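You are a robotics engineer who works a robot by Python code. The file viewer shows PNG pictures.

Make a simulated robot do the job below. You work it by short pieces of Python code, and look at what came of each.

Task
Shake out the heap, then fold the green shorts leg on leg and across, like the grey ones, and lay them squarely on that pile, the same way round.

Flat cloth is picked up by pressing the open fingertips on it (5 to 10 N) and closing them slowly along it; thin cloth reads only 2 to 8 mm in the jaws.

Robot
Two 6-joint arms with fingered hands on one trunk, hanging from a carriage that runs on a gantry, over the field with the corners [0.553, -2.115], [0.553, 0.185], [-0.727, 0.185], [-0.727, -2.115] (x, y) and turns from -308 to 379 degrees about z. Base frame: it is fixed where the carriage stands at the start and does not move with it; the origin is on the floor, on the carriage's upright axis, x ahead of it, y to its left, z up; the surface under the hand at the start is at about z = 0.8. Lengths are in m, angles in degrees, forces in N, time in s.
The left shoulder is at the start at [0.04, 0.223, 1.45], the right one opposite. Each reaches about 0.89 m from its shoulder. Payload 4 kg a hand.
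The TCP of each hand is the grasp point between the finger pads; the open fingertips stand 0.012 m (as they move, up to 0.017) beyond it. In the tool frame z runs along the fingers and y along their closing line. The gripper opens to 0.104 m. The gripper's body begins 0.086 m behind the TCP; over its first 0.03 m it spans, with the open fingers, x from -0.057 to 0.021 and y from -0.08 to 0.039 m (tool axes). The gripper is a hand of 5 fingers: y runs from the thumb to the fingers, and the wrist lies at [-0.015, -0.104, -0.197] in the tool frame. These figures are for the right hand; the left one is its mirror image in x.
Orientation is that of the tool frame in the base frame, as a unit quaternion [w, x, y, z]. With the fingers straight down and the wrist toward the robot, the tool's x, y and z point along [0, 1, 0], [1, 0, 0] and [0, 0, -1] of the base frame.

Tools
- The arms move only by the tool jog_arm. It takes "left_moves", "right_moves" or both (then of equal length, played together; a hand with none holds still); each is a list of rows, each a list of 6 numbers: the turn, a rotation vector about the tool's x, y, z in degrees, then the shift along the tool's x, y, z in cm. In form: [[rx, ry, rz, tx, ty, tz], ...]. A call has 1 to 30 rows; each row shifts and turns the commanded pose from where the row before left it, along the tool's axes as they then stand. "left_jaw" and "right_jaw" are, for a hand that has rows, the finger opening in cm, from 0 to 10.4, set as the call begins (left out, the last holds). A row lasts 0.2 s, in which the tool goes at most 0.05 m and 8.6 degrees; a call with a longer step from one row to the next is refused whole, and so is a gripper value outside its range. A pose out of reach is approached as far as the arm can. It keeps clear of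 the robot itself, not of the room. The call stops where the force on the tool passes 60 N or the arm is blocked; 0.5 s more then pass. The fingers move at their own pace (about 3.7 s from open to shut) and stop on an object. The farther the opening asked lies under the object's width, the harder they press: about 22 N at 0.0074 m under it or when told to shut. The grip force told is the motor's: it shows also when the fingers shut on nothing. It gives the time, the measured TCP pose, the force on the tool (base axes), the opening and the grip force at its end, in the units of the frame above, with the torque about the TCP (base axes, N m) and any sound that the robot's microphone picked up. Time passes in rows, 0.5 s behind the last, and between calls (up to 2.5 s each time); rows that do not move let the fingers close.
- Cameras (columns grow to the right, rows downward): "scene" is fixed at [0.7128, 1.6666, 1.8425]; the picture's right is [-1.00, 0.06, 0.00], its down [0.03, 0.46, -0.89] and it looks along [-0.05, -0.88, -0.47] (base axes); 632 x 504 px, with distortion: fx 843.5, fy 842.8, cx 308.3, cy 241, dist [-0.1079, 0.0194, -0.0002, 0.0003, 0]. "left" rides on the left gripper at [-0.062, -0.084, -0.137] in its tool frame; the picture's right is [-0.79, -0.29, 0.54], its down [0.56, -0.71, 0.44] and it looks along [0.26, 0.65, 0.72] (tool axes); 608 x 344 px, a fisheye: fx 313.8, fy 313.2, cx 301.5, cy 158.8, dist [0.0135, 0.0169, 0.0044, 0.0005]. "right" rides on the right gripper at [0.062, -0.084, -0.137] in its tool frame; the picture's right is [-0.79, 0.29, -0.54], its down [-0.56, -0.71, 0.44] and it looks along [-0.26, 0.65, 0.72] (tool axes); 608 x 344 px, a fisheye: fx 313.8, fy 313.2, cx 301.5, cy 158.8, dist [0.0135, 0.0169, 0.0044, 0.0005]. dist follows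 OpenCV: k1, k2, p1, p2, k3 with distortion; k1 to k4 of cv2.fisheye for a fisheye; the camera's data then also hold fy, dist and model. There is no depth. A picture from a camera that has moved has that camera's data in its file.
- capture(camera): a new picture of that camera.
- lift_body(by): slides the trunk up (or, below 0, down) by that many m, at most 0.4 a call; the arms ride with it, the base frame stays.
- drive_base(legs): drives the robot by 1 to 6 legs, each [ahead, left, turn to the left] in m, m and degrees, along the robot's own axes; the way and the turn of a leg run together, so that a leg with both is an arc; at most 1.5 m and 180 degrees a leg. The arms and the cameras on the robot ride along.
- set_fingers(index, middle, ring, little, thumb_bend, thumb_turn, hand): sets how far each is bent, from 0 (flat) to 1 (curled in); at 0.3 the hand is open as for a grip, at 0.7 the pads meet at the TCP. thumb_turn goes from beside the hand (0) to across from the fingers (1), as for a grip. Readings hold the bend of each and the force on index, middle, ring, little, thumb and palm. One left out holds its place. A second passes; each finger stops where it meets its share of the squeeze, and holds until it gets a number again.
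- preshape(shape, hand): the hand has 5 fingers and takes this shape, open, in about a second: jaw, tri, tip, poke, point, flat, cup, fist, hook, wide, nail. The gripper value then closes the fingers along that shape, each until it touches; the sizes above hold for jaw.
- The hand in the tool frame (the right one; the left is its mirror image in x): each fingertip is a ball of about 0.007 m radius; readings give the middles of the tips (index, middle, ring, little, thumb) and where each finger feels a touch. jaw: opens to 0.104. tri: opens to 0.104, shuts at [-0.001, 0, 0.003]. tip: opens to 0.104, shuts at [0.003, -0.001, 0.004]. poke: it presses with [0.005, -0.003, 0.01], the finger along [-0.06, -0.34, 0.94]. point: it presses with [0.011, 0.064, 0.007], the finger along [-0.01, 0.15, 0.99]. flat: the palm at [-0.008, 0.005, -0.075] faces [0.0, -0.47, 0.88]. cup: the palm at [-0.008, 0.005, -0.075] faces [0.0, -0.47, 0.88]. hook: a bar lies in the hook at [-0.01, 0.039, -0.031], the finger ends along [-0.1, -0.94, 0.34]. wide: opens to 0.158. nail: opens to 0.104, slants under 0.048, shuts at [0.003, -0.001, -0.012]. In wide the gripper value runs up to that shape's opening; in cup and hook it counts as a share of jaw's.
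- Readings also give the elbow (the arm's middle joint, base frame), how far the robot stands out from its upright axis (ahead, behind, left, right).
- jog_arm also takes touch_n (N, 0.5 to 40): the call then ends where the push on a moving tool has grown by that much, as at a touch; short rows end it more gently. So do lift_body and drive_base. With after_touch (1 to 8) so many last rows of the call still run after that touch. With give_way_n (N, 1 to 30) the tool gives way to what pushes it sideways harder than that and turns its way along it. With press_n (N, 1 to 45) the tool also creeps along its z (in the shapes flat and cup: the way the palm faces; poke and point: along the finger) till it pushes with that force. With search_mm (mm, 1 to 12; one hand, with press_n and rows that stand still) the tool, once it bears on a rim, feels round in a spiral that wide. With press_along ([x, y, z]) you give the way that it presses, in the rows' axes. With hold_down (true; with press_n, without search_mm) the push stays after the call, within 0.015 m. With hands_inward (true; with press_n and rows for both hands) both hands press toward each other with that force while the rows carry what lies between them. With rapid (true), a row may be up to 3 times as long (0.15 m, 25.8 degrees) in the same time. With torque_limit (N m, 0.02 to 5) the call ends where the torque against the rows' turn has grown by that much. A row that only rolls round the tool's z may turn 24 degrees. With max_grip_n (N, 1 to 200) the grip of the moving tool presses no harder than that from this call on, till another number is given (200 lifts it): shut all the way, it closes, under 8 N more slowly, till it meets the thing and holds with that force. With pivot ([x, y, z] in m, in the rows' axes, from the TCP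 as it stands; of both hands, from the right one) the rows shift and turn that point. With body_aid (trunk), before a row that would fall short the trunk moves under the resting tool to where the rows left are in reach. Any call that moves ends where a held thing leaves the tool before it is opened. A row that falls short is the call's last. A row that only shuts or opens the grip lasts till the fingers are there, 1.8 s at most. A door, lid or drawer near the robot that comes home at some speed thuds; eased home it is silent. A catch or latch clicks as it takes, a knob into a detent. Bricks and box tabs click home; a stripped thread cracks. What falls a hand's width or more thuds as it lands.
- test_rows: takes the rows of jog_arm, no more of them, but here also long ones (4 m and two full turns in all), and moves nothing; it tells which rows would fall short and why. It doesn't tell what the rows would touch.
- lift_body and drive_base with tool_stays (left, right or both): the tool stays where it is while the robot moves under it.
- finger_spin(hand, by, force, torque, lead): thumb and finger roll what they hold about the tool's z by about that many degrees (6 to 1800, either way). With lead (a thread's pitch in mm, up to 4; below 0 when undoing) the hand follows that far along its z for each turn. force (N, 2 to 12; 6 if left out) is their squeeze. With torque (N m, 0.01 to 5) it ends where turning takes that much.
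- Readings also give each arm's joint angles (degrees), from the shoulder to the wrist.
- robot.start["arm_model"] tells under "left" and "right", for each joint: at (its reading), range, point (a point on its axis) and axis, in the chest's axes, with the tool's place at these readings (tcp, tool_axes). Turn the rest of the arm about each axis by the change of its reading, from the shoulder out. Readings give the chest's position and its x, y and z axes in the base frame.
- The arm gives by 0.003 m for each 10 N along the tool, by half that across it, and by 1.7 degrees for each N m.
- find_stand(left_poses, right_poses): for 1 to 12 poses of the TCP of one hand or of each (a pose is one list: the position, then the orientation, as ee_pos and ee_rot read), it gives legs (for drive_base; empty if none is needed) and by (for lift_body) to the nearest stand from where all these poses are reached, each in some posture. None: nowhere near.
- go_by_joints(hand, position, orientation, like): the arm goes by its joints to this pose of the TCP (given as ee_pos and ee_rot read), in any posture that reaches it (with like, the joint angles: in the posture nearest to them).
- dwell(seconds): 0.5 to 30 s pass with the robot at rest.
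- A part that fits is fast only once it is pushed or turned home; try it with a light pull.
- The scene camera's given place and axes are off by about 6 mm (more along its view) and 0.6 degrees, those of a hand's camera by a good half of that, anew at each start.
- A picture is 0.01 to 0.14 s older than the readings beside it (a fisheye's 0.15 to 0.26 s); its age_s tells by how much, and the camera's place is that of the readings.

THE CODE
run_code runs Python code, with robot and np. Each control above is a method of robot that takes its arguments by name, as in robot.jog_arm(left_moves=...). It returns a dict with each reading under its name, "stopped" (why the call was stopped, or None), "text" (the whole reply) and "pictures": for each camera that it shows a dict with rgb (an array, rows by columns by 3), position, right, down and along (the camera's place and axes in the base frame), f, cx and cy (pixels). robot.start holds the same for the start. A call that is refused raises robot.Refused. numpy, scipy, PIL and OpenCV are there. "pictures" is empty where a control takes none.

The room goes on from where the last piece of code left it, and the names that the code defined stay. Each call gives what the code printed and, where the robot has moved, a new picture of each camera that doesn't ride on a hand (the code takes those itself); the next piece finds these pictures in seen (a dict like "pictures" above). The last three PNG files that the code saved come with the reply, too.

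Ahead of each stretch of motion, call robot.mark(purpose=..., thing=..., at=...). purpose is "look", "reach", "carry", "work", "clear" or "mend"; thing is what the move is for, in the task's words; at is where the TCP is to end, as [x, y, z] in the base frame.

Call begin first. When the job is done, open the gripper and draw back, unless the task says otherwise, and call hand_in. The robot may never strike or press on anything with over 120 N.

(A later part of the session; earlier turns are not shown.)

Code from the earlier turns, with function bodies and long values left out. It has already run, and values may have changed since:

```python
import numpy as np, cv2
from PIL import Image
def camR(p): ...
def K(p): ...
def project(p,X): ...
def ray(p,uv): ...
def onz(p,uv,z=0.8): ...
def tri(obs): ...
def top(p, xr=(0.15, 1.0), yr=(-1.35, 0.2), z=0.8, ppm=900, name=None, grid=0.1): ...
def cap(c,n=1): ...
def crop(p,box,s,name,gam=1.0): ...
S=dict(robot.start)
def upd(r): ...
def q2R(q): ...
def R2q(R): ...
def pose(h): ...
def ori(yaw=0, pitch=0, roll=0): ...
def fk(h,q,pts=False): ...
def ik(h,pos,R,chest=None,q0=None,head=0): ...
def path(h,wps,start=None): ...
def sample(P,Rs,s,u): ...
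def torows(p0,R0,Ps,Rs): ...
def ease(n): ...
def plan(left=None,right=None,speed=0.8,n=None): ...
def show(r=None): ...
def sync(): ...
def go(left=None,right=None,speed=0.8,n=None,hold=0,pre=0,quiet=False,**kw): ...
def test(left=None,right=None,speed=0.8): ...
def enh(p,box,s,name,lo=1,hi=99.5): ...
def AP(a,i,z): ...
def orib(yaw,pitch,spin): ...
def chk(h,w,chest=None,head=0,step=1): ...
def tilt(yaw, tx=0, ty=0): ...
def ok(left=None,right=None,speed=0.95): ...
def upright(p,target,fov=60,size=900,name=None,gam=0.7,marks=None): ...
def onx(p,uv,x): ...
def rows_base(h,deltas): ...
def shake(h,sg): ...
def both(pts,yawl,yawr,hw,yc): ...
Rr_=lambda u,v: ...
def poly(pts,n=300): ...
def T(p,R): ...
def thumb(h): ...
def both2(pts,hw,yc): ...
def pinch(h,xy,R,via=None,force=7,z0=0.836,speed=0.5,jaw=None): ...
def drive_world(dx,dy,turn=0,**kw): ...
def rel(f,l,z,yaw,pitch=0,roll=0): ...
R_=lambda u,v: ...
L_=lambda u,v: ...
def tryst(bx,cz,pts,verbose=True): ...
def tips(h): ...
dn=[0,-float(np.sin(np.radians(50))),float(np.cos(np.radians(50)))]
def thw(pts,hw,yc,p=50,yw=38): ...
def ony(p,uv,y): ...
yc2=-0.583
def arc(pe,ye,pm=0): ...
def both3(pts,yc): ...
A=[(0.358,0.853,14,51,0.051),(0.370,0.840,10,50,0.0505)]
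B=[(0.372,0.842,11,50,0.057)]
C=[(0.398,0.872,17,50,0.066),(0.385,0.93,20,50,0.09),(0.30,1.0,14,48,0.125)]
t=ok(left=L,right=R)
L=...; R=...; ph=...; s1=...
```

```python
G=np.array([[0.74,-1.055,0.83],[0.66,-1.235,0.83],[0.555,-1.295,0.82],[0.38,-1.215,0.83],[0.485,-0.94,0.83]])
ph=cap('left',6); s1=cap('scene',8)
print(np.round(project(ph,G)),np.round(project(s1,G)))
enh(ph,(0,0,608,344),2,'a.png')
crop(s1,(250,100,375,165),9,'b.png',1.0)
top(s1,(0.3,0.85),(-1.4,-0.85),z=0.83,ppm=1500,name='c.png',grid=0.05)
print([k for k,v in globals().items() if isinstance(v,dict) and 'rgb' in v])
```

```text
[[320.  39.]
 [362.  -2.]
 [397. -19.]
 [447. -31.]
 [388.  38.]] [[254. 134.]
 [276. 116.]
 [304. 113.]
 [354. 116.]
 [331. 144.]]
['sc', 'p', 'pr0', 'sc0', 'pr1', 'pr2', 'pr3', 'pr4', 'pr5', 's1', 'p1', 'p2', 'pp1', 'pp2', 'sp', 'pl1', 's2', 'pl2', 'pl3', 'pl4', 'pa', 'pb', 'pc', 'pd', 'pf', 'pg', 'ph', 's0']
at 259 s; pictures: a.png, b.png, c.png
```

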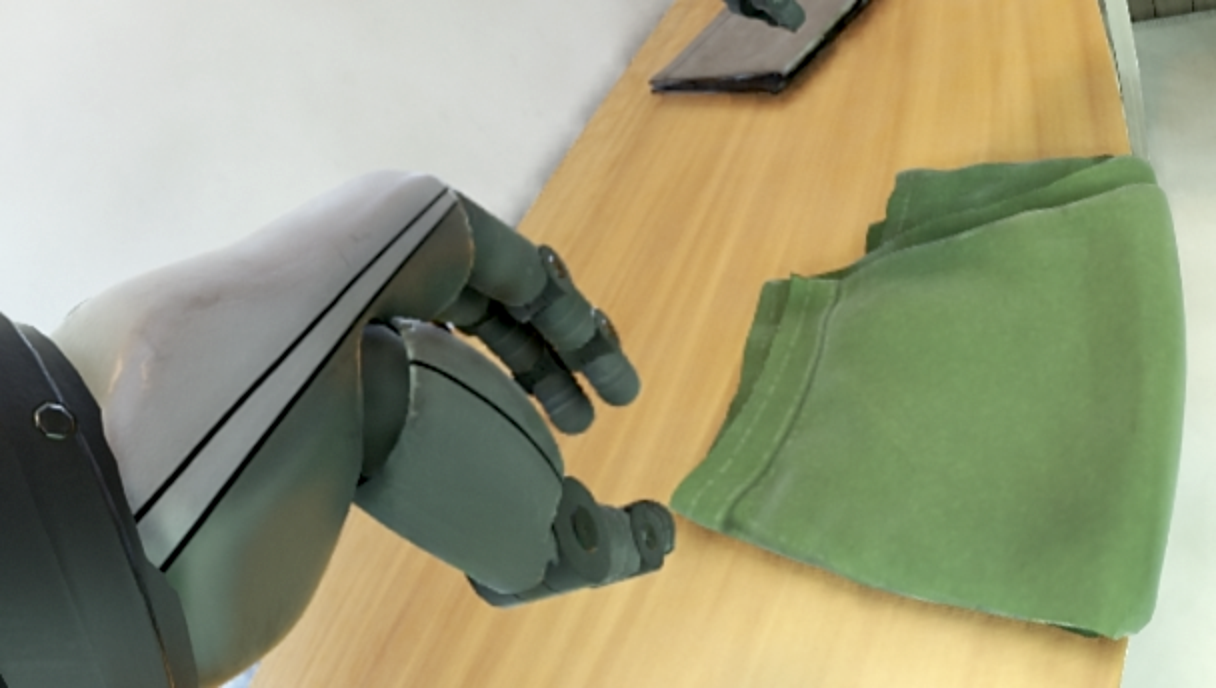

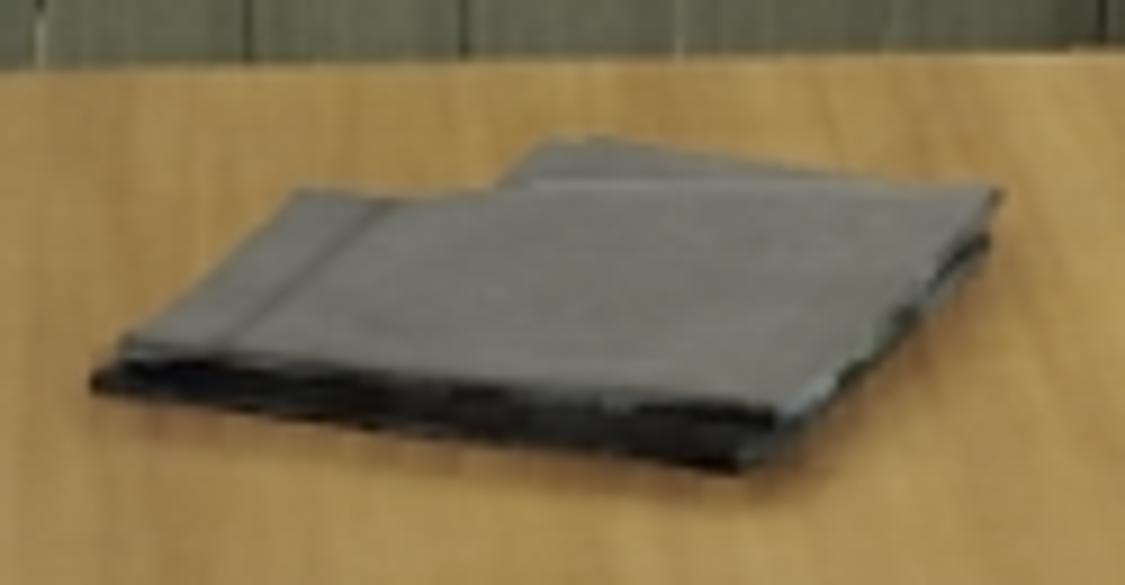

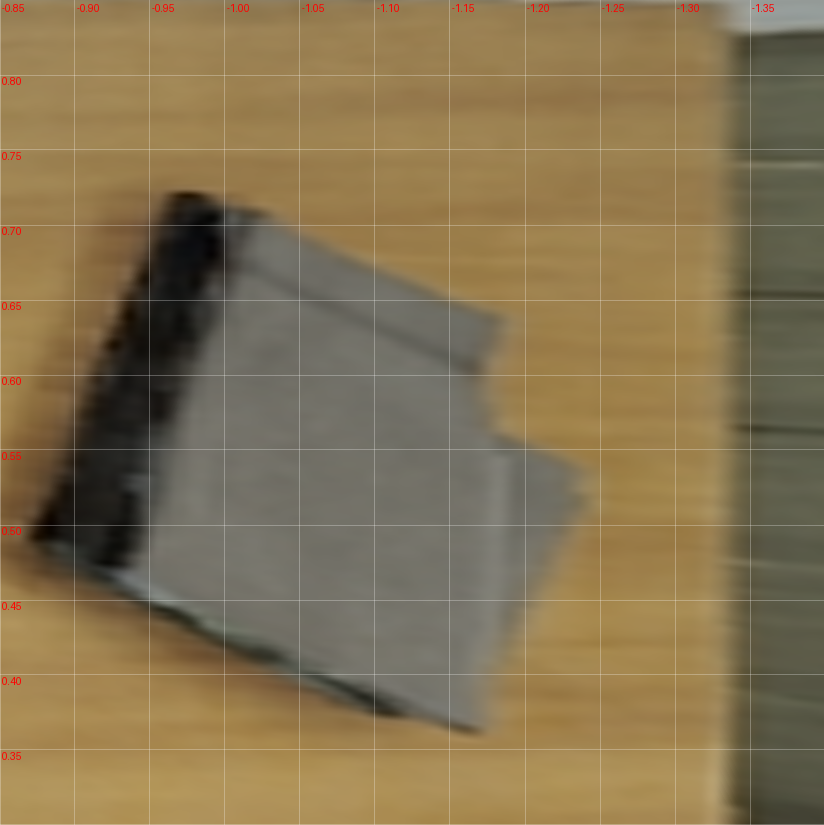

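```python
cands=[]
for k in ['pr0','pr1','pr2','pr3','pr4','pr5','p1','p2','pp1','pp2','pl1','pl2','pl3','pl4','pa','pb','pc','pd','pf','pg','ph']:
    p=globals()[k]
    if p['rgb'].shape[1]!=608: continue
    uv=project(p,G); d=(G-np.array(p['position']))@np.array(p['along'])
    ins=((uv[:,0]>0)&(uv[:,0]<608)&(uv[:,1]>0)&(uv[:,1]<344)&(d>0))
    print(k,np.round(p['position'],2),ins.astype(int))
    if ins.sum()>=3: cands.append(k)
ims=[top(globals()[k],(0.3,0.85),(-1.4,-0.85),z=0.83,ppm=900,grid=0.05) for k in cands]
W=Image.new('RGB',(495*min(3,len(ims)),495*((len(ims)+2)//3)))
for i,I in enumerate(ims): W.paste(I,(495*(i%3),495*(i//3)))
W.save('a.png'); print(cands)
```

```text
pr0 [ 0.26 -0.35  1.16] [1 1 1 0 1]
pr1 [ 0.38 -0.43  1.06] [0 0 0 0 0]
pr2 [ 0.55 -0.33  1.02] [0 0 0 0 0]
pr3 [ 0.54 -0.31  0.95] [0 0 0 0 0]
pr4 [ 0.54 -0.31  0.95] [0 0 0 0 0]
pr5 [ 0.55 -0.33  1.  ] [0 0 0 0 0]
p1 [-0.01 -0.72  0.87] [1 0 0 0 1]
p2 [-0.06 -0.56  0.89] [1 1 1 1 1]
pp1 [ 0.57 -0.58  1.63] [1 1 1 1 1]
pp2 [ 0.24 -0.1   1.2 ] [1 1 1 1 1]
pl1 [ 0.31 -0.3   1.12] [0 0 0 0 0]
pl2 [ 0.4  -0.41  1.03] [0 0 0 0 0]
pl3 [ 0.42 -0.45  0.94] [0 0 0 0 0]
pl4 [ 0.42 -0.45  0.94] [0 0 0 0 0]
pa [ 0.36 -0.75  1.16] [1 1 1 0 1]
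pb [ 0.45 -0.73  1.03] [1 0 0 0 0]
pc [ 0.44 -0.9   0.91] [0 0 0 0 0]
pd [ 0.46 -0.33  1.06] [0 0 0 0 0]
pf [ 0.41 -0.84  1.09] [0 0 0 0 0]
pg [ 0.18 -0.75  1.11] [0 0 0 0 0]
ph [ 0.18 -0.41  1.11] [1 0 0 0 1]
['pr0', 'p2', 'pp1', 'pp2', 'pa']
at 259 s; pictures: a.png
```

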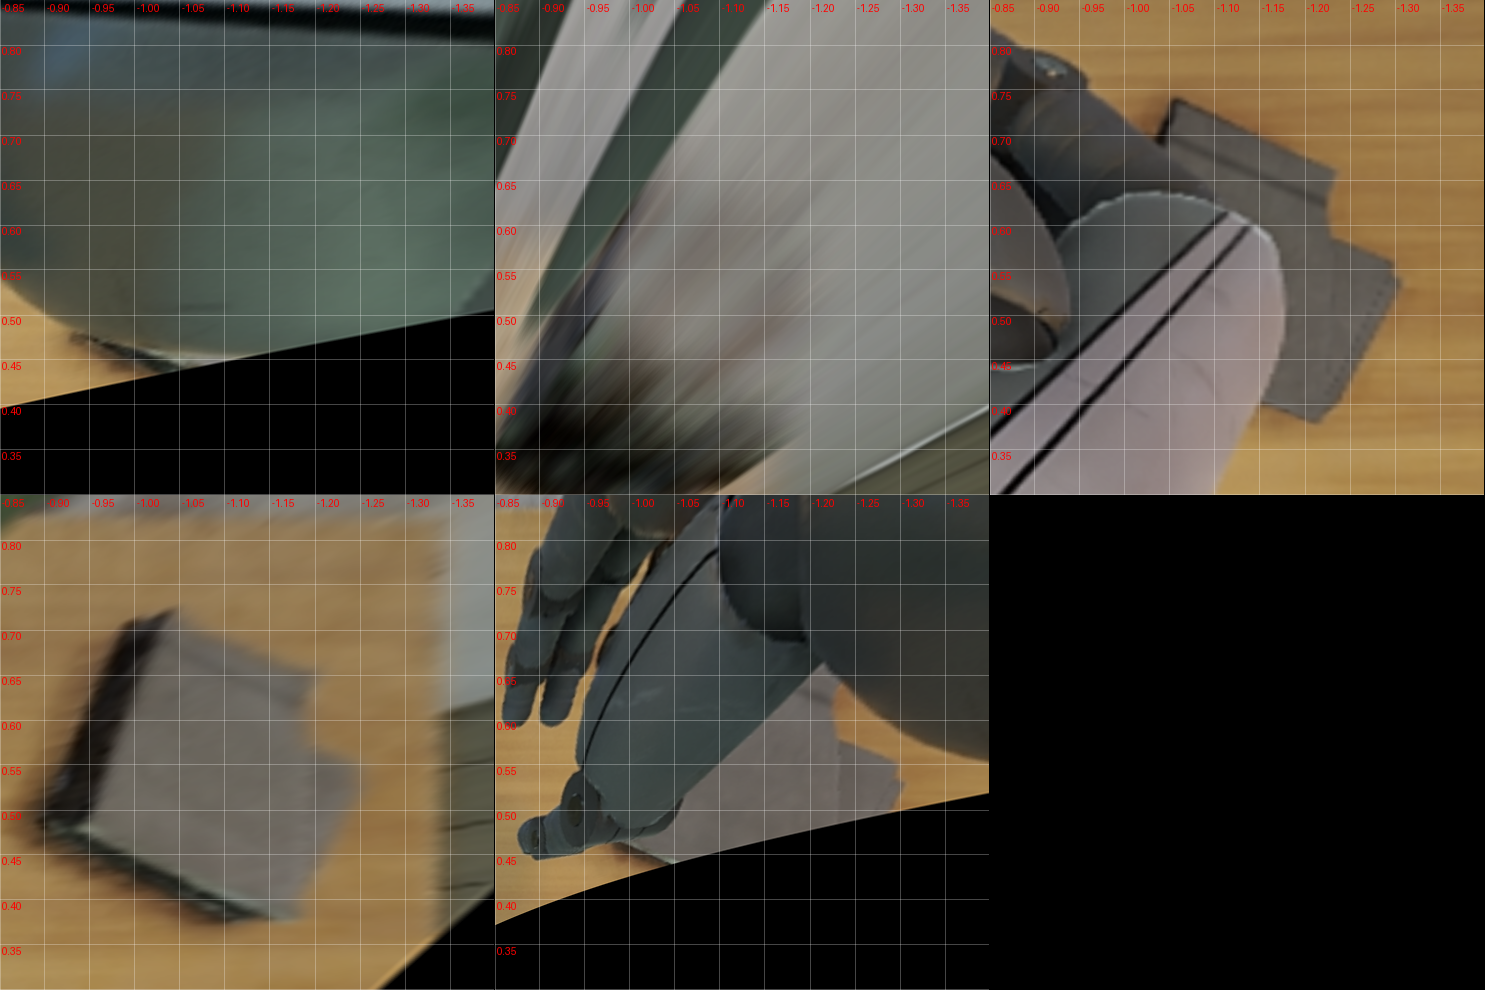

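```python
yc=-0.5985;hw=0.080
A=[(0.17,0.93,40,42,0.10),(0.13,0.865,50,38,0.082),(0.140,0.822,50,38,hw)]
B=[(0.165,0.808,50,38,hw),(0.167,0.785,50,38,hw)]
L,R=both3(A+B,yc); t=ok(left=L,right=R); print(t)
if t=='OK':
    robot.mark(purpose='reach',thing='green shorts, cross fold',at=[0.167,yc,0.785])
    L,R=both3(A,yc); go(left=L,right=R,speed=0.7,left_jaw=9.0,right_jaw=9.0)
    for h in ('left','right'): print(np.round(tips(h),3))
    pg=cap('right',3); ph=cap('left',3); enh(pg,(0,0,608,344),2,'a.png'); enh(ph,(0,0,608,344),2,'b.png')
```

```text
OK
9 rows
t 260.9 stopped None base [-0.2274, -0.597, 0.6] chest [-0.2292, -0.5924, 1.4091]
  left [ 0.1401 -0.5184  0.8212] yaw,pitch,roll [-38.2  50.   -0.1] F [-0.9, -0.2, 0.0] open 0.0914 grip 0.0 [0.0, 0.0, 0.0, 0.0, 0.0, 0.0] q [-18.1, 2.8, 0.0, 84.3, 115.8, -43.1, -122.3]
  right [ 0.1396 -0.6806  0.8224] yaw,pitch,roll [37.7 49.7 -0.3] F [1.1, 0.4, -0.6] open 0.0893 grip 0.1 [0.0, 0.0, 0.0, 0.0, 0.0, 0.0] q [-19.2, 5.4, 0.0, 85.3, 119.3, -41.7, -123.3]
[[ 0.162 -0.549  0.858]
 [ 0.175 -0.532  0.858]
 [ 0.185 -0.516  0.861]
 [ 0.188 -0.488  0.868]
 [ 0.116 -0.498  0.778]]
[[ 0.163 -0.65   0.86 ]
 [ 0.174 -0.667  0.86 ]
 [ 0.184 -0.684  0.862]
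 [ 0.188 -0.709  0.869]
 [ 0.114 -0.701  0.78 ]]
at 261 s; pictures: scene, a.png, b.png
```

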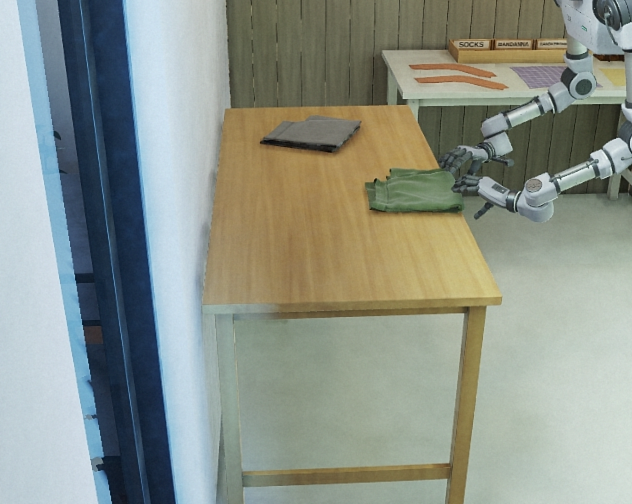

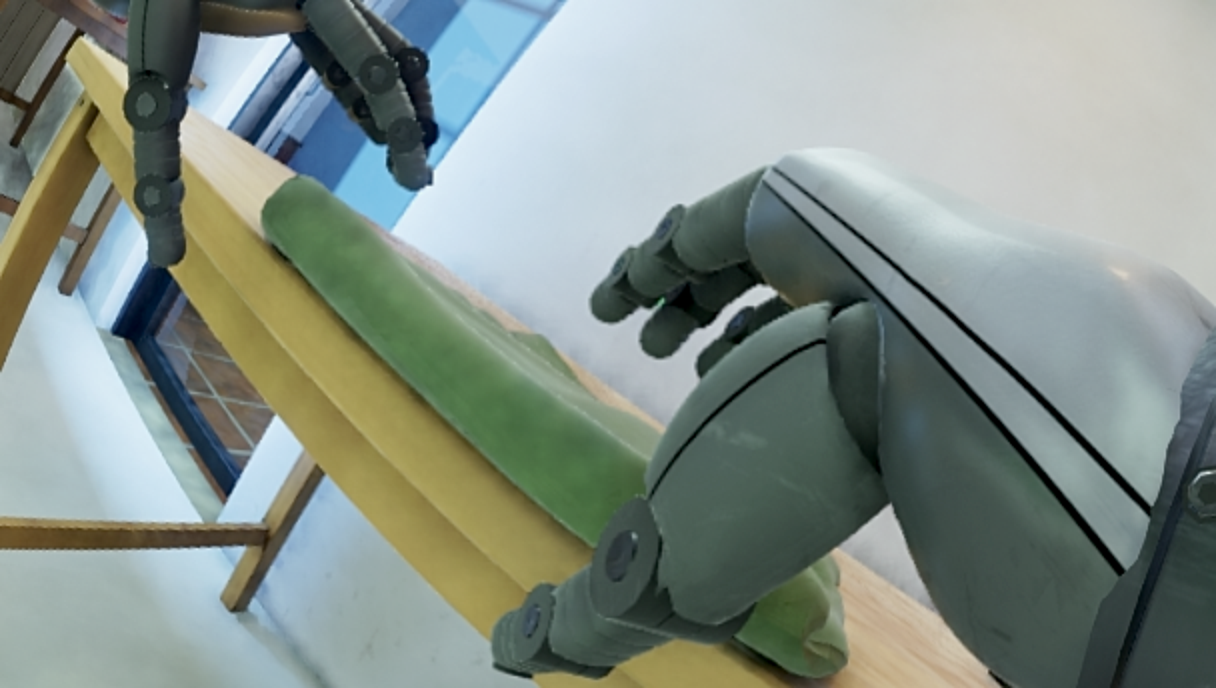

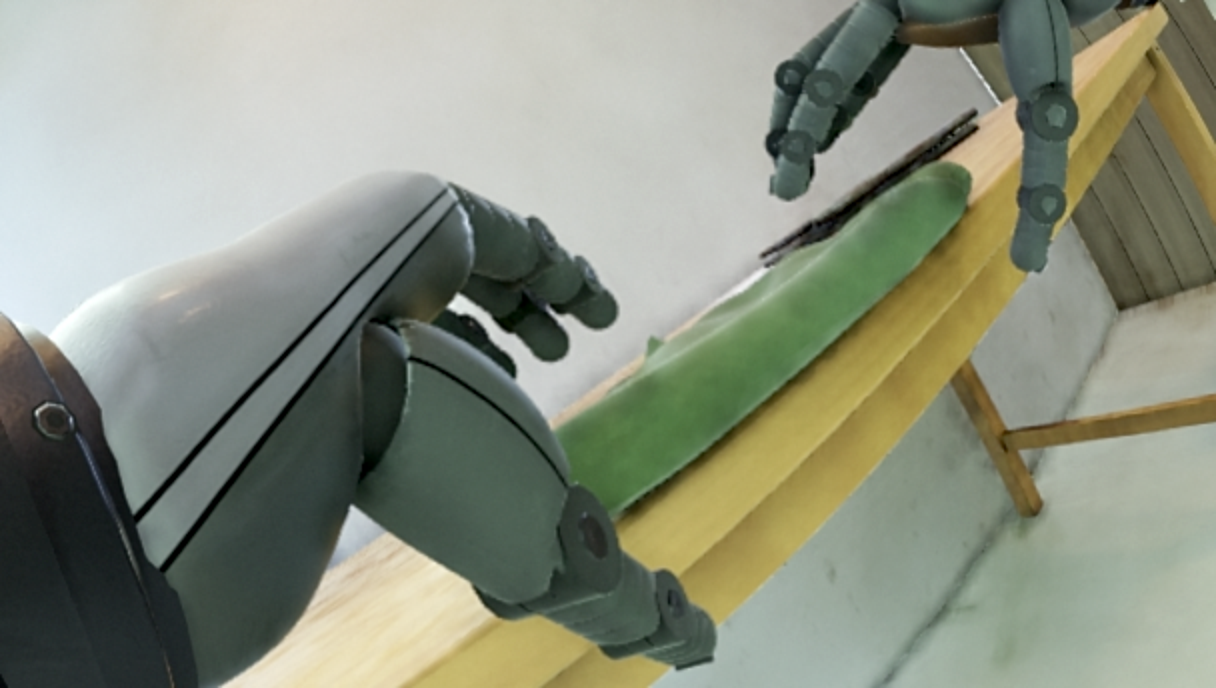

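```python
robot.mark(purpose='reach',thing='green shorts, cross fold',at=[0.138,yc,0.778])
L,R=both3([(0.166,0.811,50,38,hw),(0.171,0.779,50,38,hw)],yc)
go(left=L,right=R,speed=0.4)
L,R=both3([(0.137,0.779,50,38,hw)],yc)
go(left=L,right=R,n=6,pre=2,press_n=3.5,press_along=dn)
for h in ('left','right'): print(np.round(tips(h),3))
pg=cap('right',3); ph=cap('left',3); enh(pg,(0,0,608,344),2,'a.png'); enh(ph,(0,0,608,344),2,'b.png')
s1=cap('scene',4); enh(s1,(360,150,500,235),7,'c.png')
```

```text
4 rows
t 262.0 stopped None base [-0.2274, -0.597, 0.6] chest [-0.2291, -0.5924, 1.4091]
  left [ 0.1714 -0.5188  0.7784] yaw,pitch,roll [-38.3  50.2  -0. ] F [-1.8, 0.2, 1.9] open 0.0914 grip 0.1 [0.0, 0.0, 0.1, 0.1, 0.1, 0.0] q [-7.1, 3.1, 0.0, 63.8, 123.7, -48.5, -133.5]
  right [ 0.1704 -0.6807  0.7794] yaw,pitch,roll [37.7 49.9 -0.3] F [0.9, 0.1, 0.9] open 0.0896 grip 0.2 [0.0, 0.0, 0.0, 0.0, 0.1, 0.0] q [-8.4, 5.2, 0.0, 65.2, 126.5, -47.7, -133.8]
left off by [ 0.0015  0.     -0.0015] 0.3
right off by [ 0.0012 -0.0021 -0.002 ] 0.2
8 rows
t 264.1 stopped None base [-0.2274, -0.597, 0.6] chest [-0.2285, -0.5924, 1.409]
  left [ 0.1385 -0.5185  0.7775] yaw,pitch,roll [-38.2  50.1  -0.1] F [-0.5, -0.3, 2.9] open 0.0918 grip 0.1 [0.1, 0.0, 0.0, 0.1, 0.0, 0.0] q [-12.1, 3.4, 0.0, 67.8, 124.9, -48.9, -134.6]
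  right [ 0.1382 -0.6806  0.777 ] yaw,pitch,roll [37.8 50.  -0.2] F [2.6, 0.4, 2.8] open 0.0896 grip 0.0 [0.1, 0.0, 0.0, 0.0, 0.0, 0.0] q [-12.8, 5.5, 0.0, 67.9, 128.4, -48.7, -135.9]
[[ 0.161 -0.549  0.814]
 [ 0.174 -0.533  0.815]
 [ 0.183 -0.516  0.818]
 [ 0.187 -0.489  0.824]
 [ 0.114 -0.498  0.735]]
[[ 0.161 -0.65   0.814]
 [ 0.173 -0.665  0.815]
 [ 0.184 -0.685  0.817]
 [ 0.187 -0.71   0.824]
 [ 0.113 -0.701  0.734]]
at 264 s; pictures: scene, a.png, b.png, c.png
```

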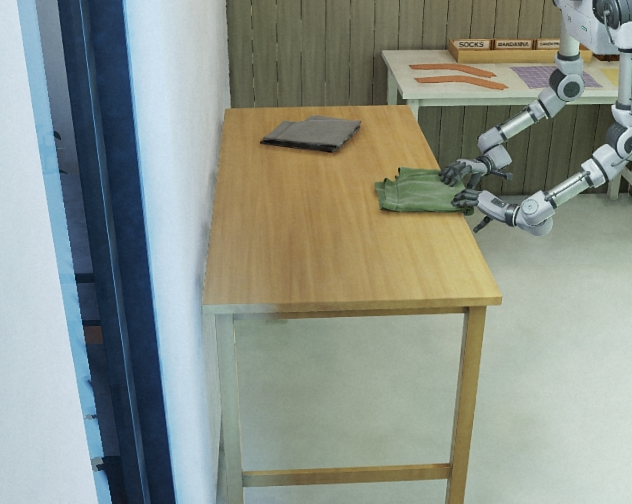

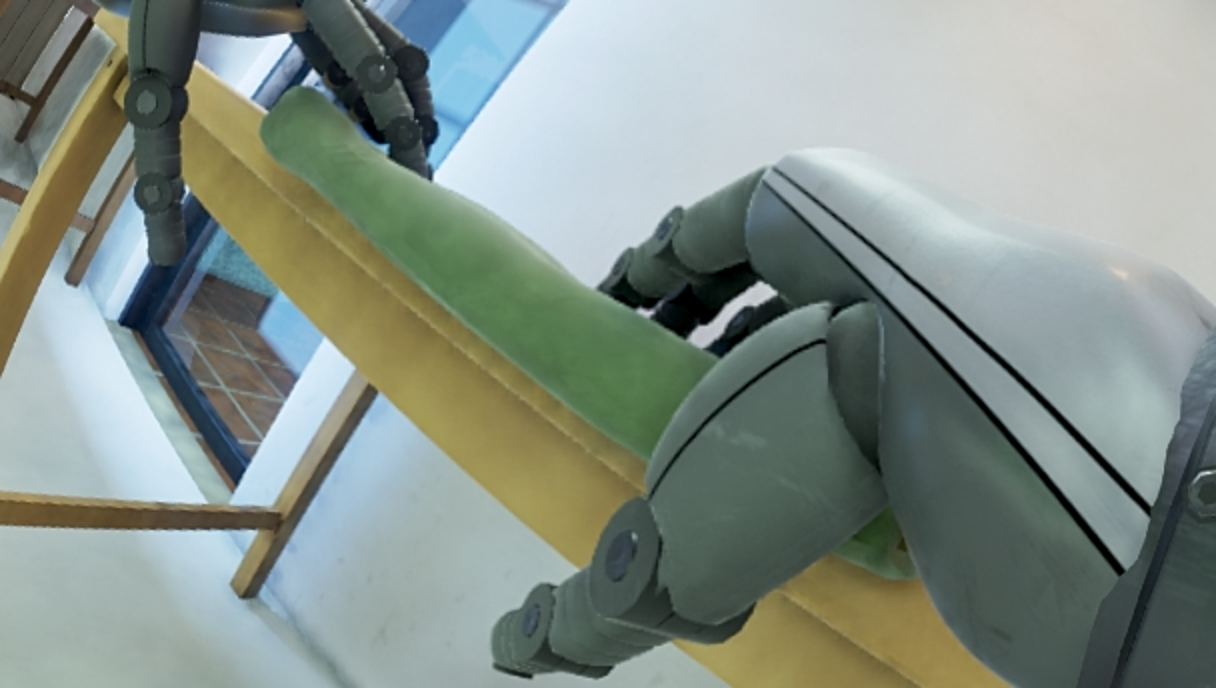

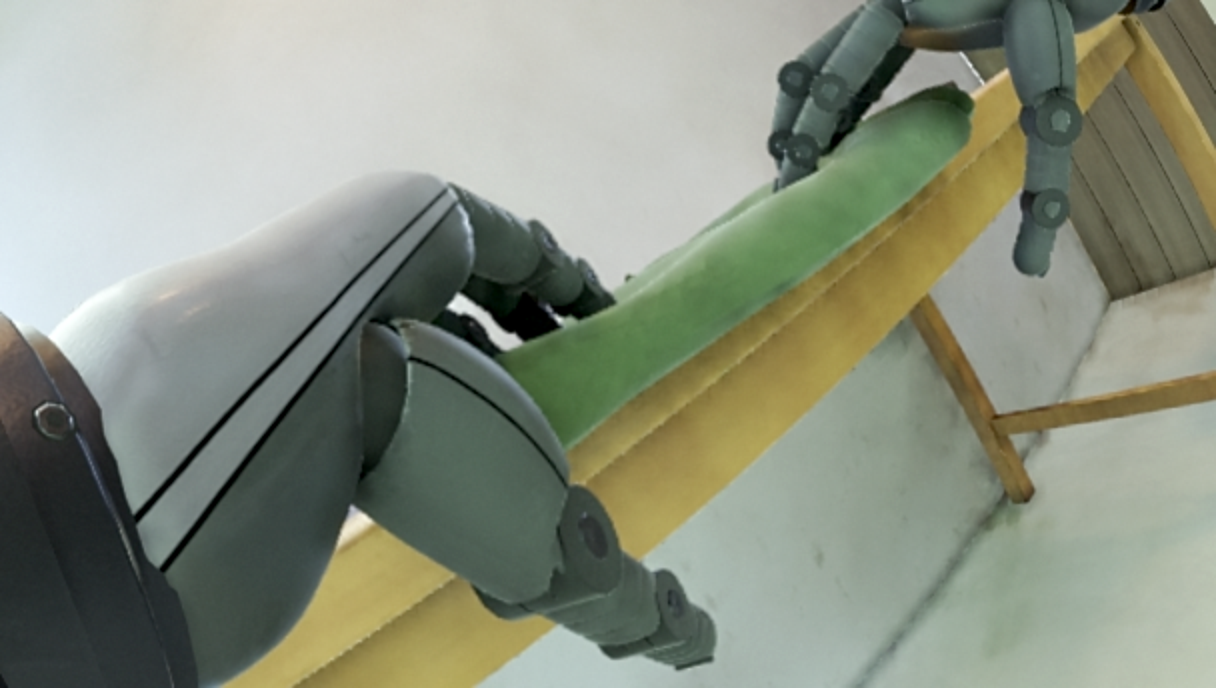

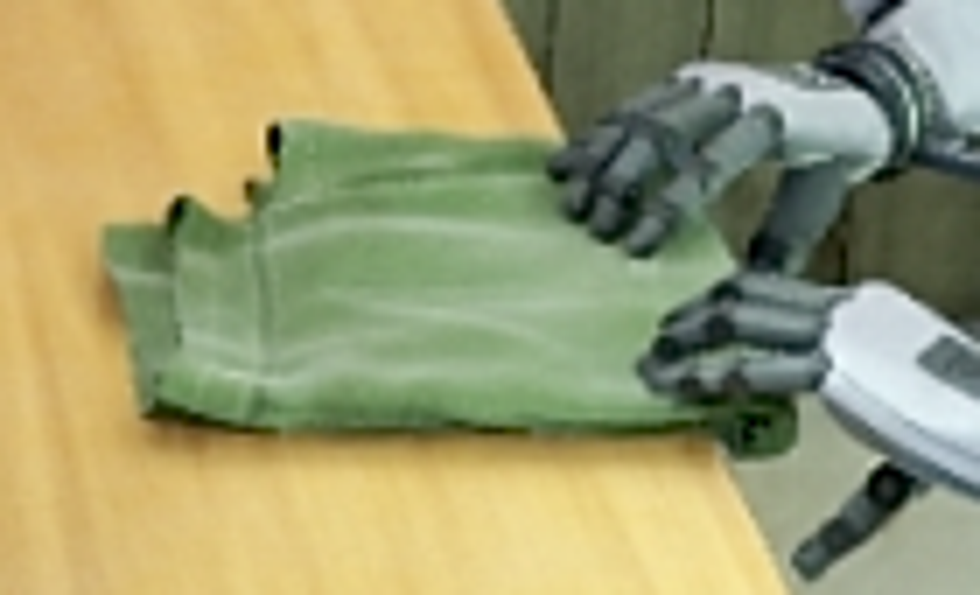

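```python
robot.mark(purpose='reach',thing='green shorts, cross fold',at=[0.163,yc,0.826])
L,R=thw([(0.133,0.768),(0.148,0.780),(0.150,0.802),(0.155,0.816)],0.086,yc)
print(ok(left=L,right=R,speed=0.3))
go(left=L,right=R,speed=0.3,left_jaw=5.4,right_jaw=5.4,quiet=True)
pg=cap('right',1); enh(pg,(0,0,608,344),1.5,'c.png')
L,R=both2([(0.163,0.826,50,38)],0.082,yc)
go(left=L,right=R,n=9,hold=3,left_jaw=0,right_jaw=0)
for h in ('left','right'): print(np.round(tips(h),3))
pg=cap('right',3); ph=cap('left',3); enh(pg,(0,0,608,344),2,'a.png'); enh(ph,(0,0,608,344),2,'b.png')
```

```text
OK
12 rows
t 268.7 stopped None base [-0.2274, -0.597, 0.6] chest [-0.2291, -0.5925, 1.409]
  left [ 0.1613 -0.517   0.8245] yaw,pitch,roll [-37.7  50.1  -0. ] F [-1.2, -1.9, 0.9] open 0.0 grip 21.9 [0.0, 0.0, 0.1, 0.0, 0.0, 0.0] q [-15.6, 2.7, 0.0, 83.3, 114.6, -42.2, -120.7]
  right [ 0.1614 -0.6797  0.8248] yaw,pitch,roll [37.7 49.8 -0.2] F [0.6, 1.5, 0.2] open 0.0 grip 22.3 [0.0, 0.1, 0.1, 0.1, 0.0, 0.1] q [-16.3, 5.0, 0.0, 83.9, 117.4, -41.3, -121.1]
[[ 0.164 -0.527  0.827]
 [ 0.175 -0.515  0.827]
 [ 0.18  -0.498  0.824]
 [ 0.18  -0.477  0.833]
 [ 0.157 -0.514  0.813]]
[[ 0.163 -0.67   0.825]
 [ 0.172 -0.684  0.825]
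 [ 0.179 -0.699  0.826]
 [ 0.181 -0.72   0.834]
 [ 0.157 -0.684  0.812]]
at 269 s; pictures: scene, c.png, a.png, b.png
```

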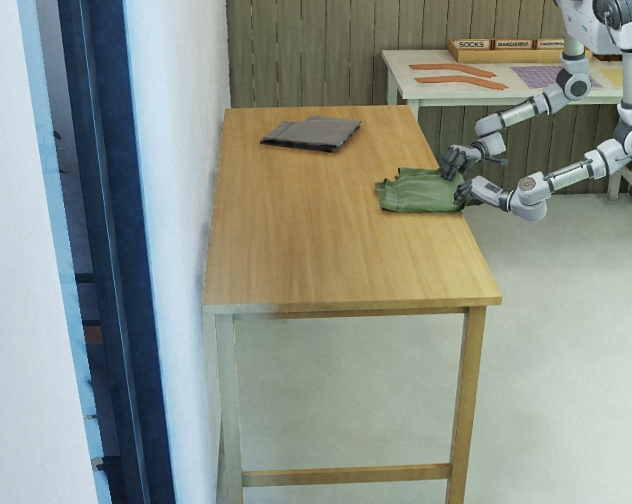

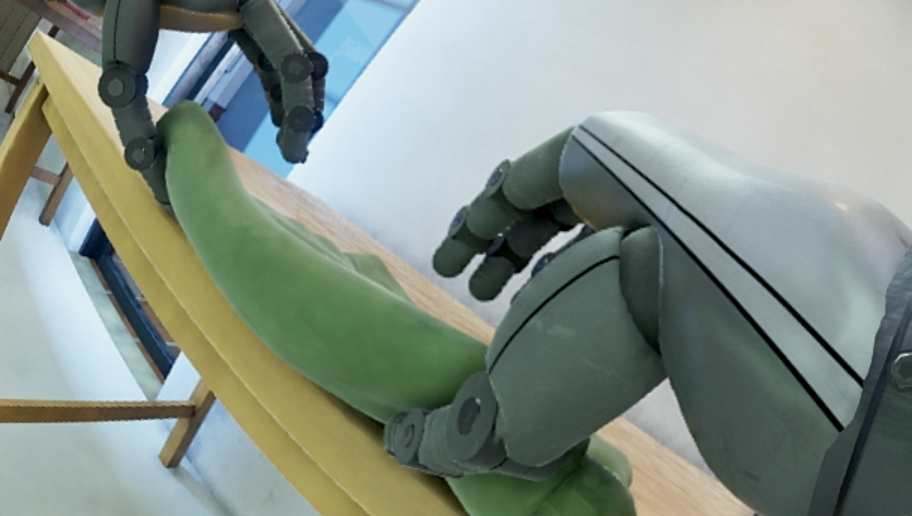

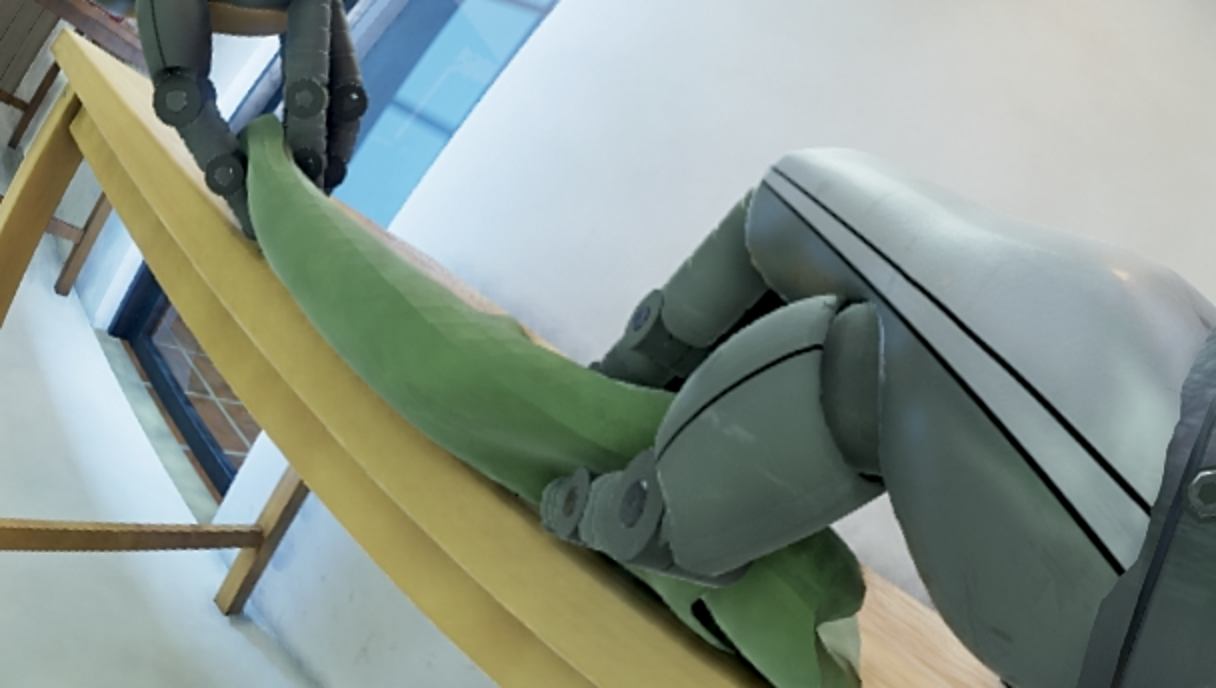

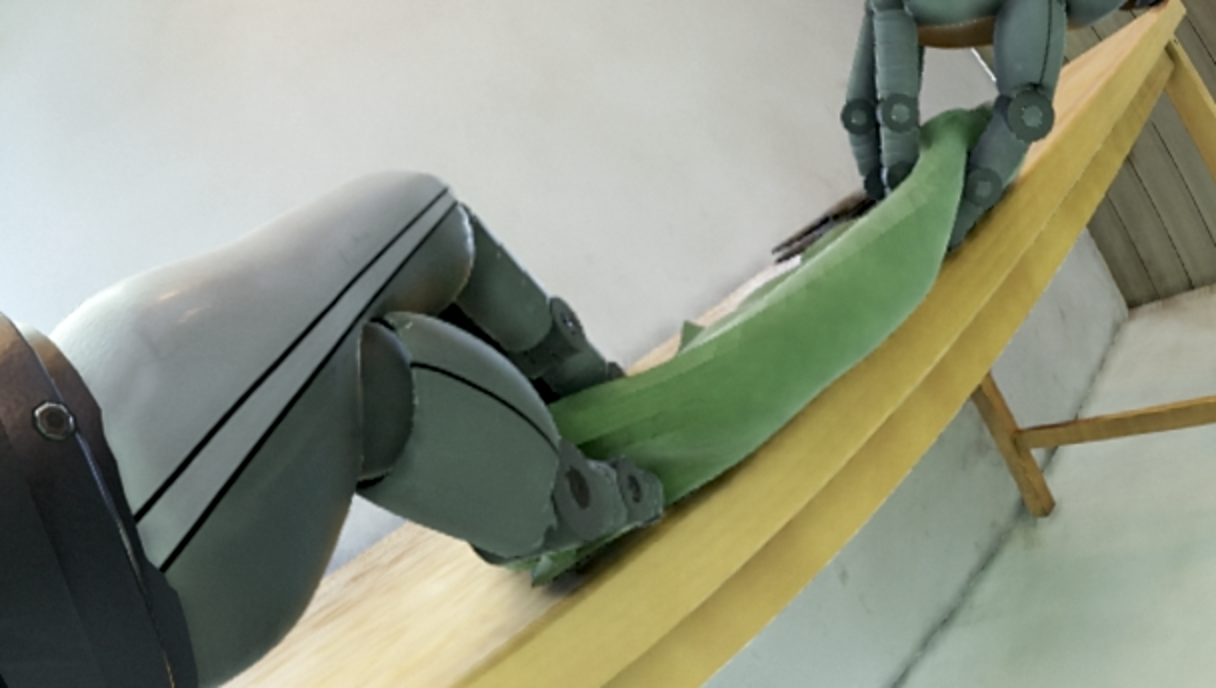

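```python
s2=cap('scene',8); top(s2,(0.05,0.5),(-0.85,-0.40),z=0.82,ppm=1600,name='a.png',grid=0.05)
grip0={h:pose(h) for h in ('left','right')}
def fakecam(h,pos,R):
    sx=1 if h=='right' else -1
    p=dict(pg if h=='right' else ph)
    p['position']=np.array(pos)+R.apply([0.062*sx,-0.084,-0.137])
    p0,R0=pose(h); src=pg if h=='right' else ph
    for k in ('right','down','along'): p[k]=(R*R0.inv()).apply(np.array(src[k]))
    return p
hd=-24;fv=np.array([np.cos(np.radians(hd)),np.sin(np.radians(hd))]);lv=np.array([-fv[1],fv[0]])
mid=np.array([0.47,-1.07]); base=mid-0.52*fv; print(base)
for f,z,pt,yw in ((0.57,1.10,50,42),(0.50,1.10,35,45),(0.45,1.12,35,48),(0.55,1.12,25,48)):
    print(f,z,pt,yw)
    for h,s in (('left',1),('right',-1)):
        P=np.r_[base+f*fv+s*0.08*lv,z]; c=fakecam(h,P,ori(hd-s*yw,pt))
        print('  ',h,np.round(project(c,G)).astype(int).tolist(),ik(h,P,ori(hd-s*yw,pt),chest=(base[0],base[1],1.409),head=hd,q0=S[h+'_joint angles']))
```

```text
[-0.00504364 -0.85849695]
0.57 1.1 50 42
   left [[345, 420], [438, 318], [508, 277], [639, 263], [552, 572]] (array([  6.,  -4.,   0., 113.,  56., -53., -50.]), 0.0)
   right [[149, 295], [232, 394], [254, 480], [113, 616], [-46, 292]] (array([  6.,  -4.,   0., 113.,  56., -53., -50.]), 0.0)
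0.5 1.1 35 45
   left [[307, 358], [375, 265], [433, 228], [538, 221], [463, 447]] (array([  3., -11.,   0., 126.,  38., -75., -41.]), 0.0)
   right [[215, 244], [278, 334], [286, 405], [179, 480], [62, 247]] (array([  3., -11.,   0., 126.,  38., -75., -41.]), 0.0)
0.45 1.12 35 48
   left [[294, 360], [355, 275], [409, 241], [501, 233], [431, 434]] (array([ -2., -11.,   0., 136.,  40., -81., -39.]), 0.0)
   right [[236, 256], [293, 338], [300, 403], [206, 463], [99, 257]] (array([ -2., -11.,   0., 136.,  40., -81., -39.]), 0.0)
0.55 1.12 25 48
   left [[321, 349], [377, 246], [432, 205], [542, 197], [503, 423]] (array([ 18., -12.,   0., 116.,  31., -87., -37.]), 0.0)
   right [[216, 223], [267, 322], [261, 397], [132, 458], [54, 222]] (array([ 18., -12.,   0., 116.,  31., -87., -37.]), 0.0)
at 269 s; pictures: a.png
```

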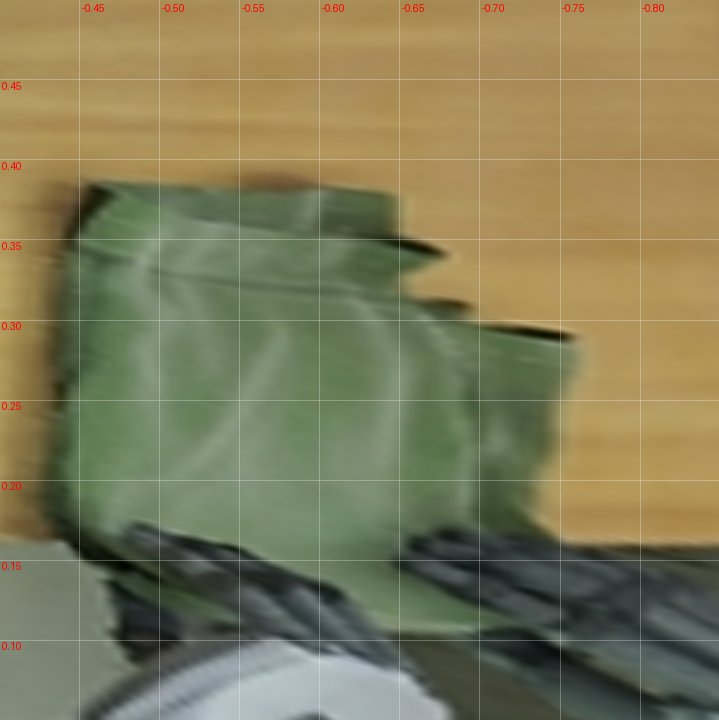

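```python
A=[(0.205,0.90,48,40,0.081),(0.275,1.0,43,45,0.080),(0.305,1.07,39,48,0.079),(0.305,1.105,38,48,0.079)]
L,R=both3(A,yc); t=ok(left=L,right=R,speed=0.55); print(t)
if t=='OK':
    robot.mark(purpose='carry',thing='folded green shorts',at=[0.305,yc,1.105])
    go(left=L,right=R,speed=0.55)
    s1=cap('scene',2); enh(s1,(330,60,510,230),5,'c.png')
    pg=cap('right',2); ph=cap('left',2); enh(pg,(0,0,608,344),2,'a.png'); enh(ph,(0,0,608,344),2,'b.png')
```

```text
OK
12 rows
t 271.5 stopped None base [-0.2274, -0.597, 0.6] chest [-0.2292, -0.5924, 1.409]
  left [ 0.3032 -0.5206  1.1038] yaw,pitch,roll [-47.6  38.2   0.1] F [-0.7, -1.0, -1.1] open 0.0 grip 21.7 [0.0, 0.0, 0.0, 0.1, 0.0, 0.0] q [7.7, -8.6, 0.0, 119.1, 44.1, -71.8, -43.1]
  right [ 0.3036 -0.6766  1.1035] yaw,pitch,roll [47.8 38.1 -0.1] F [0.7, 1.2, -2.0] open 0.0 grip 21.9 [0.0, 0.1, 0.1, 0.0, 0.0, 0.0] q [7.0, -3.6, 0.0, 120.1, 47.1, -69.8, -40.4]
at 272 s; pictures: scene, c.png, a.png, b.png
```

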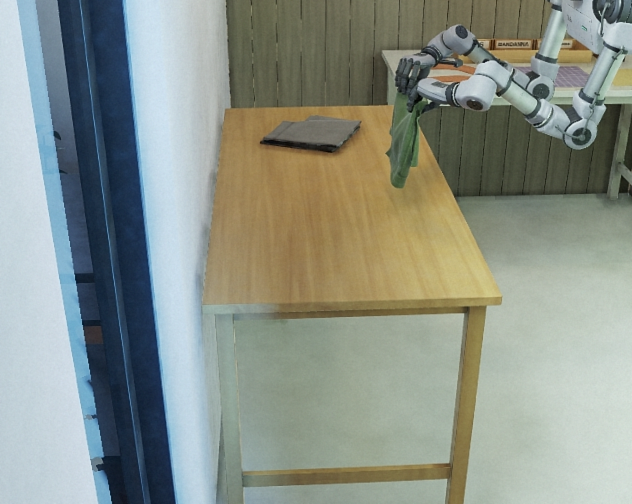

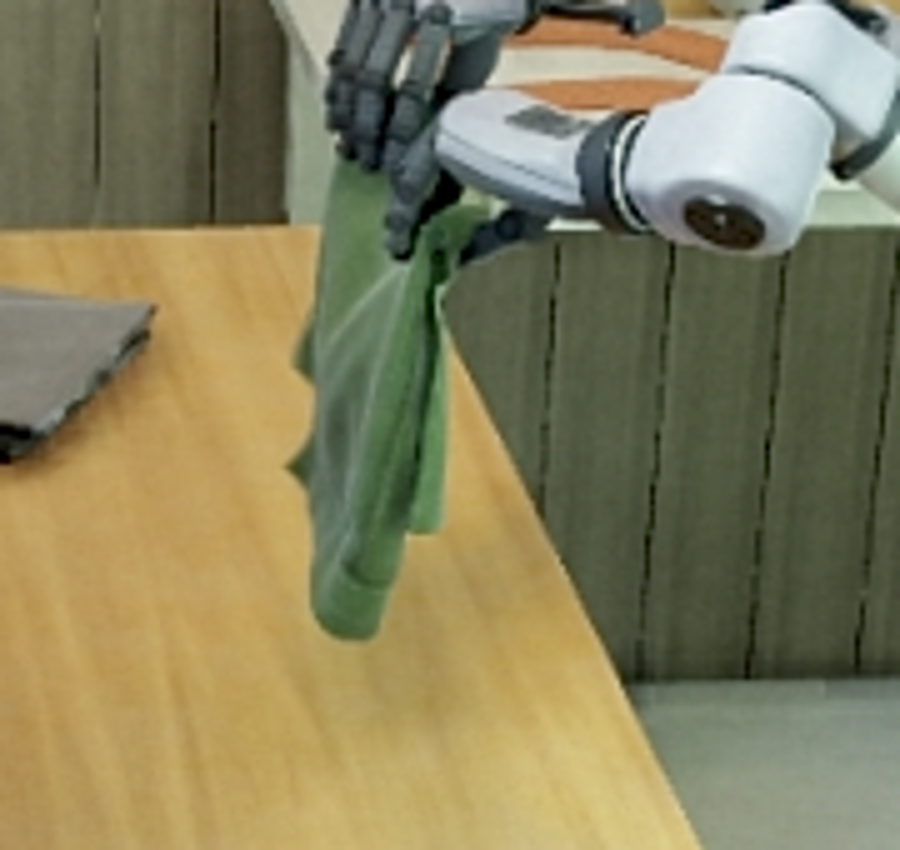

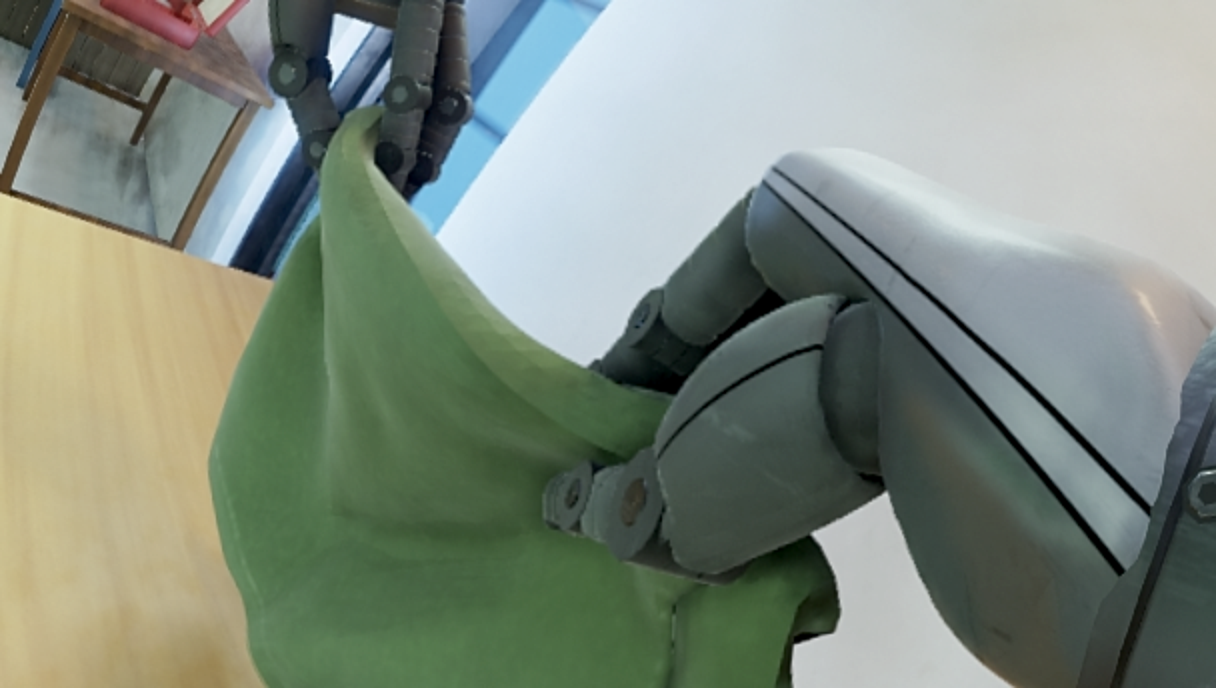

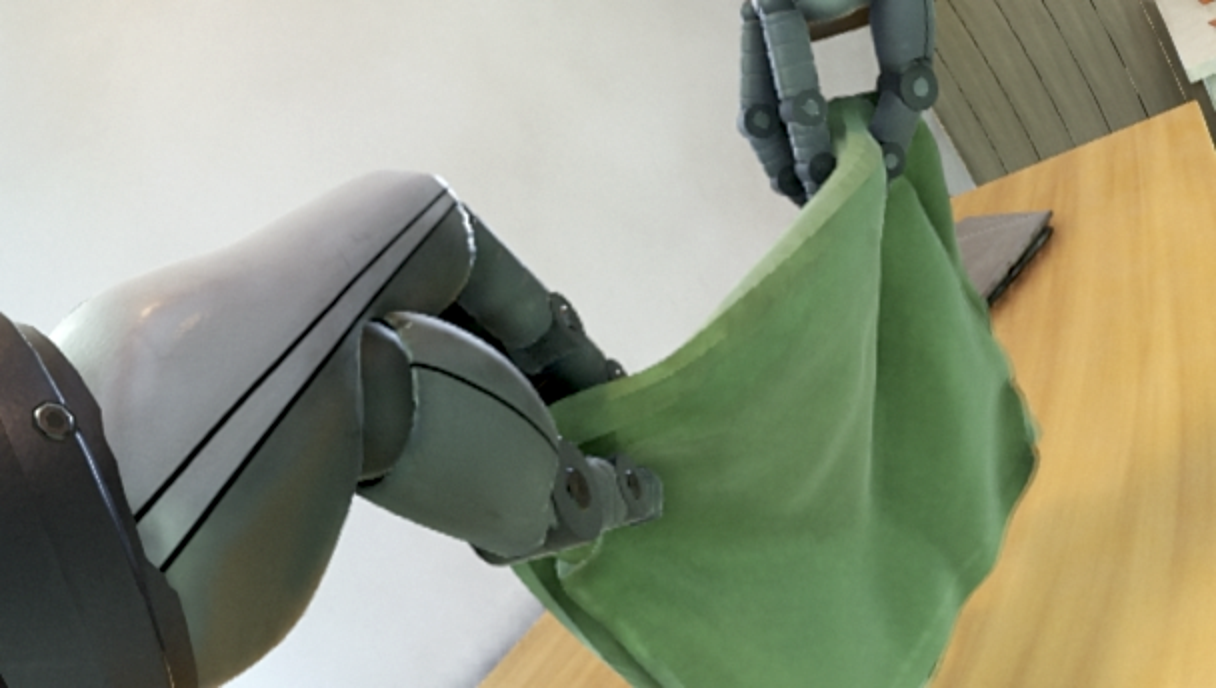

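```python
robot.mark(purpose='carry',thing='folded green shorts',at=[0.485,-1.065,1.105])
c=S['chest position']
drive_world(-0.008-c[0],-0.858-c[1],-23.1)
s1=cap('scene',2); enh(s1,(240,30,440,190),5,'c.png')
pg=cap('right',3); ph=cap('left',3); enh(pg,(0,0,608,344),2,'a.png'); enh(ph,(0,0,608,344),2,'b.png')
```

```text
t 274.9 stopped None base [-0.0017, -0.861, -21.8] chest [-0.0046, -0.8602, 1.409]
  left [ 0.5152 -0.9953  1.1033] yaw,pitch,roll [-69.9  37.6  -0. ] F [-1.1, -0.8, -0.9] open 0.0 grip 22.1 [0.1, 0.1, 0.0, 0.1, 0.1, 0.0] q [7.9, -8.9, 0.0, 119.1, 43.5, -72.4, -42.7]
  right [ 0.4567 -1.1398  1.1031] yaw,pitch,roll [25.6 37.7 -0.1] F [1.0, 0.8, -1.7] open 0.0 grip 22.3 [0.0, 0.0, 0.0, 0.0, 0.0, 0.1] q [7.1, -3.8, 0.0, 120.0, 46.7, -70.2, -40.4]
at 276 s; pictures: scene, c.png, a.png, b.png
```

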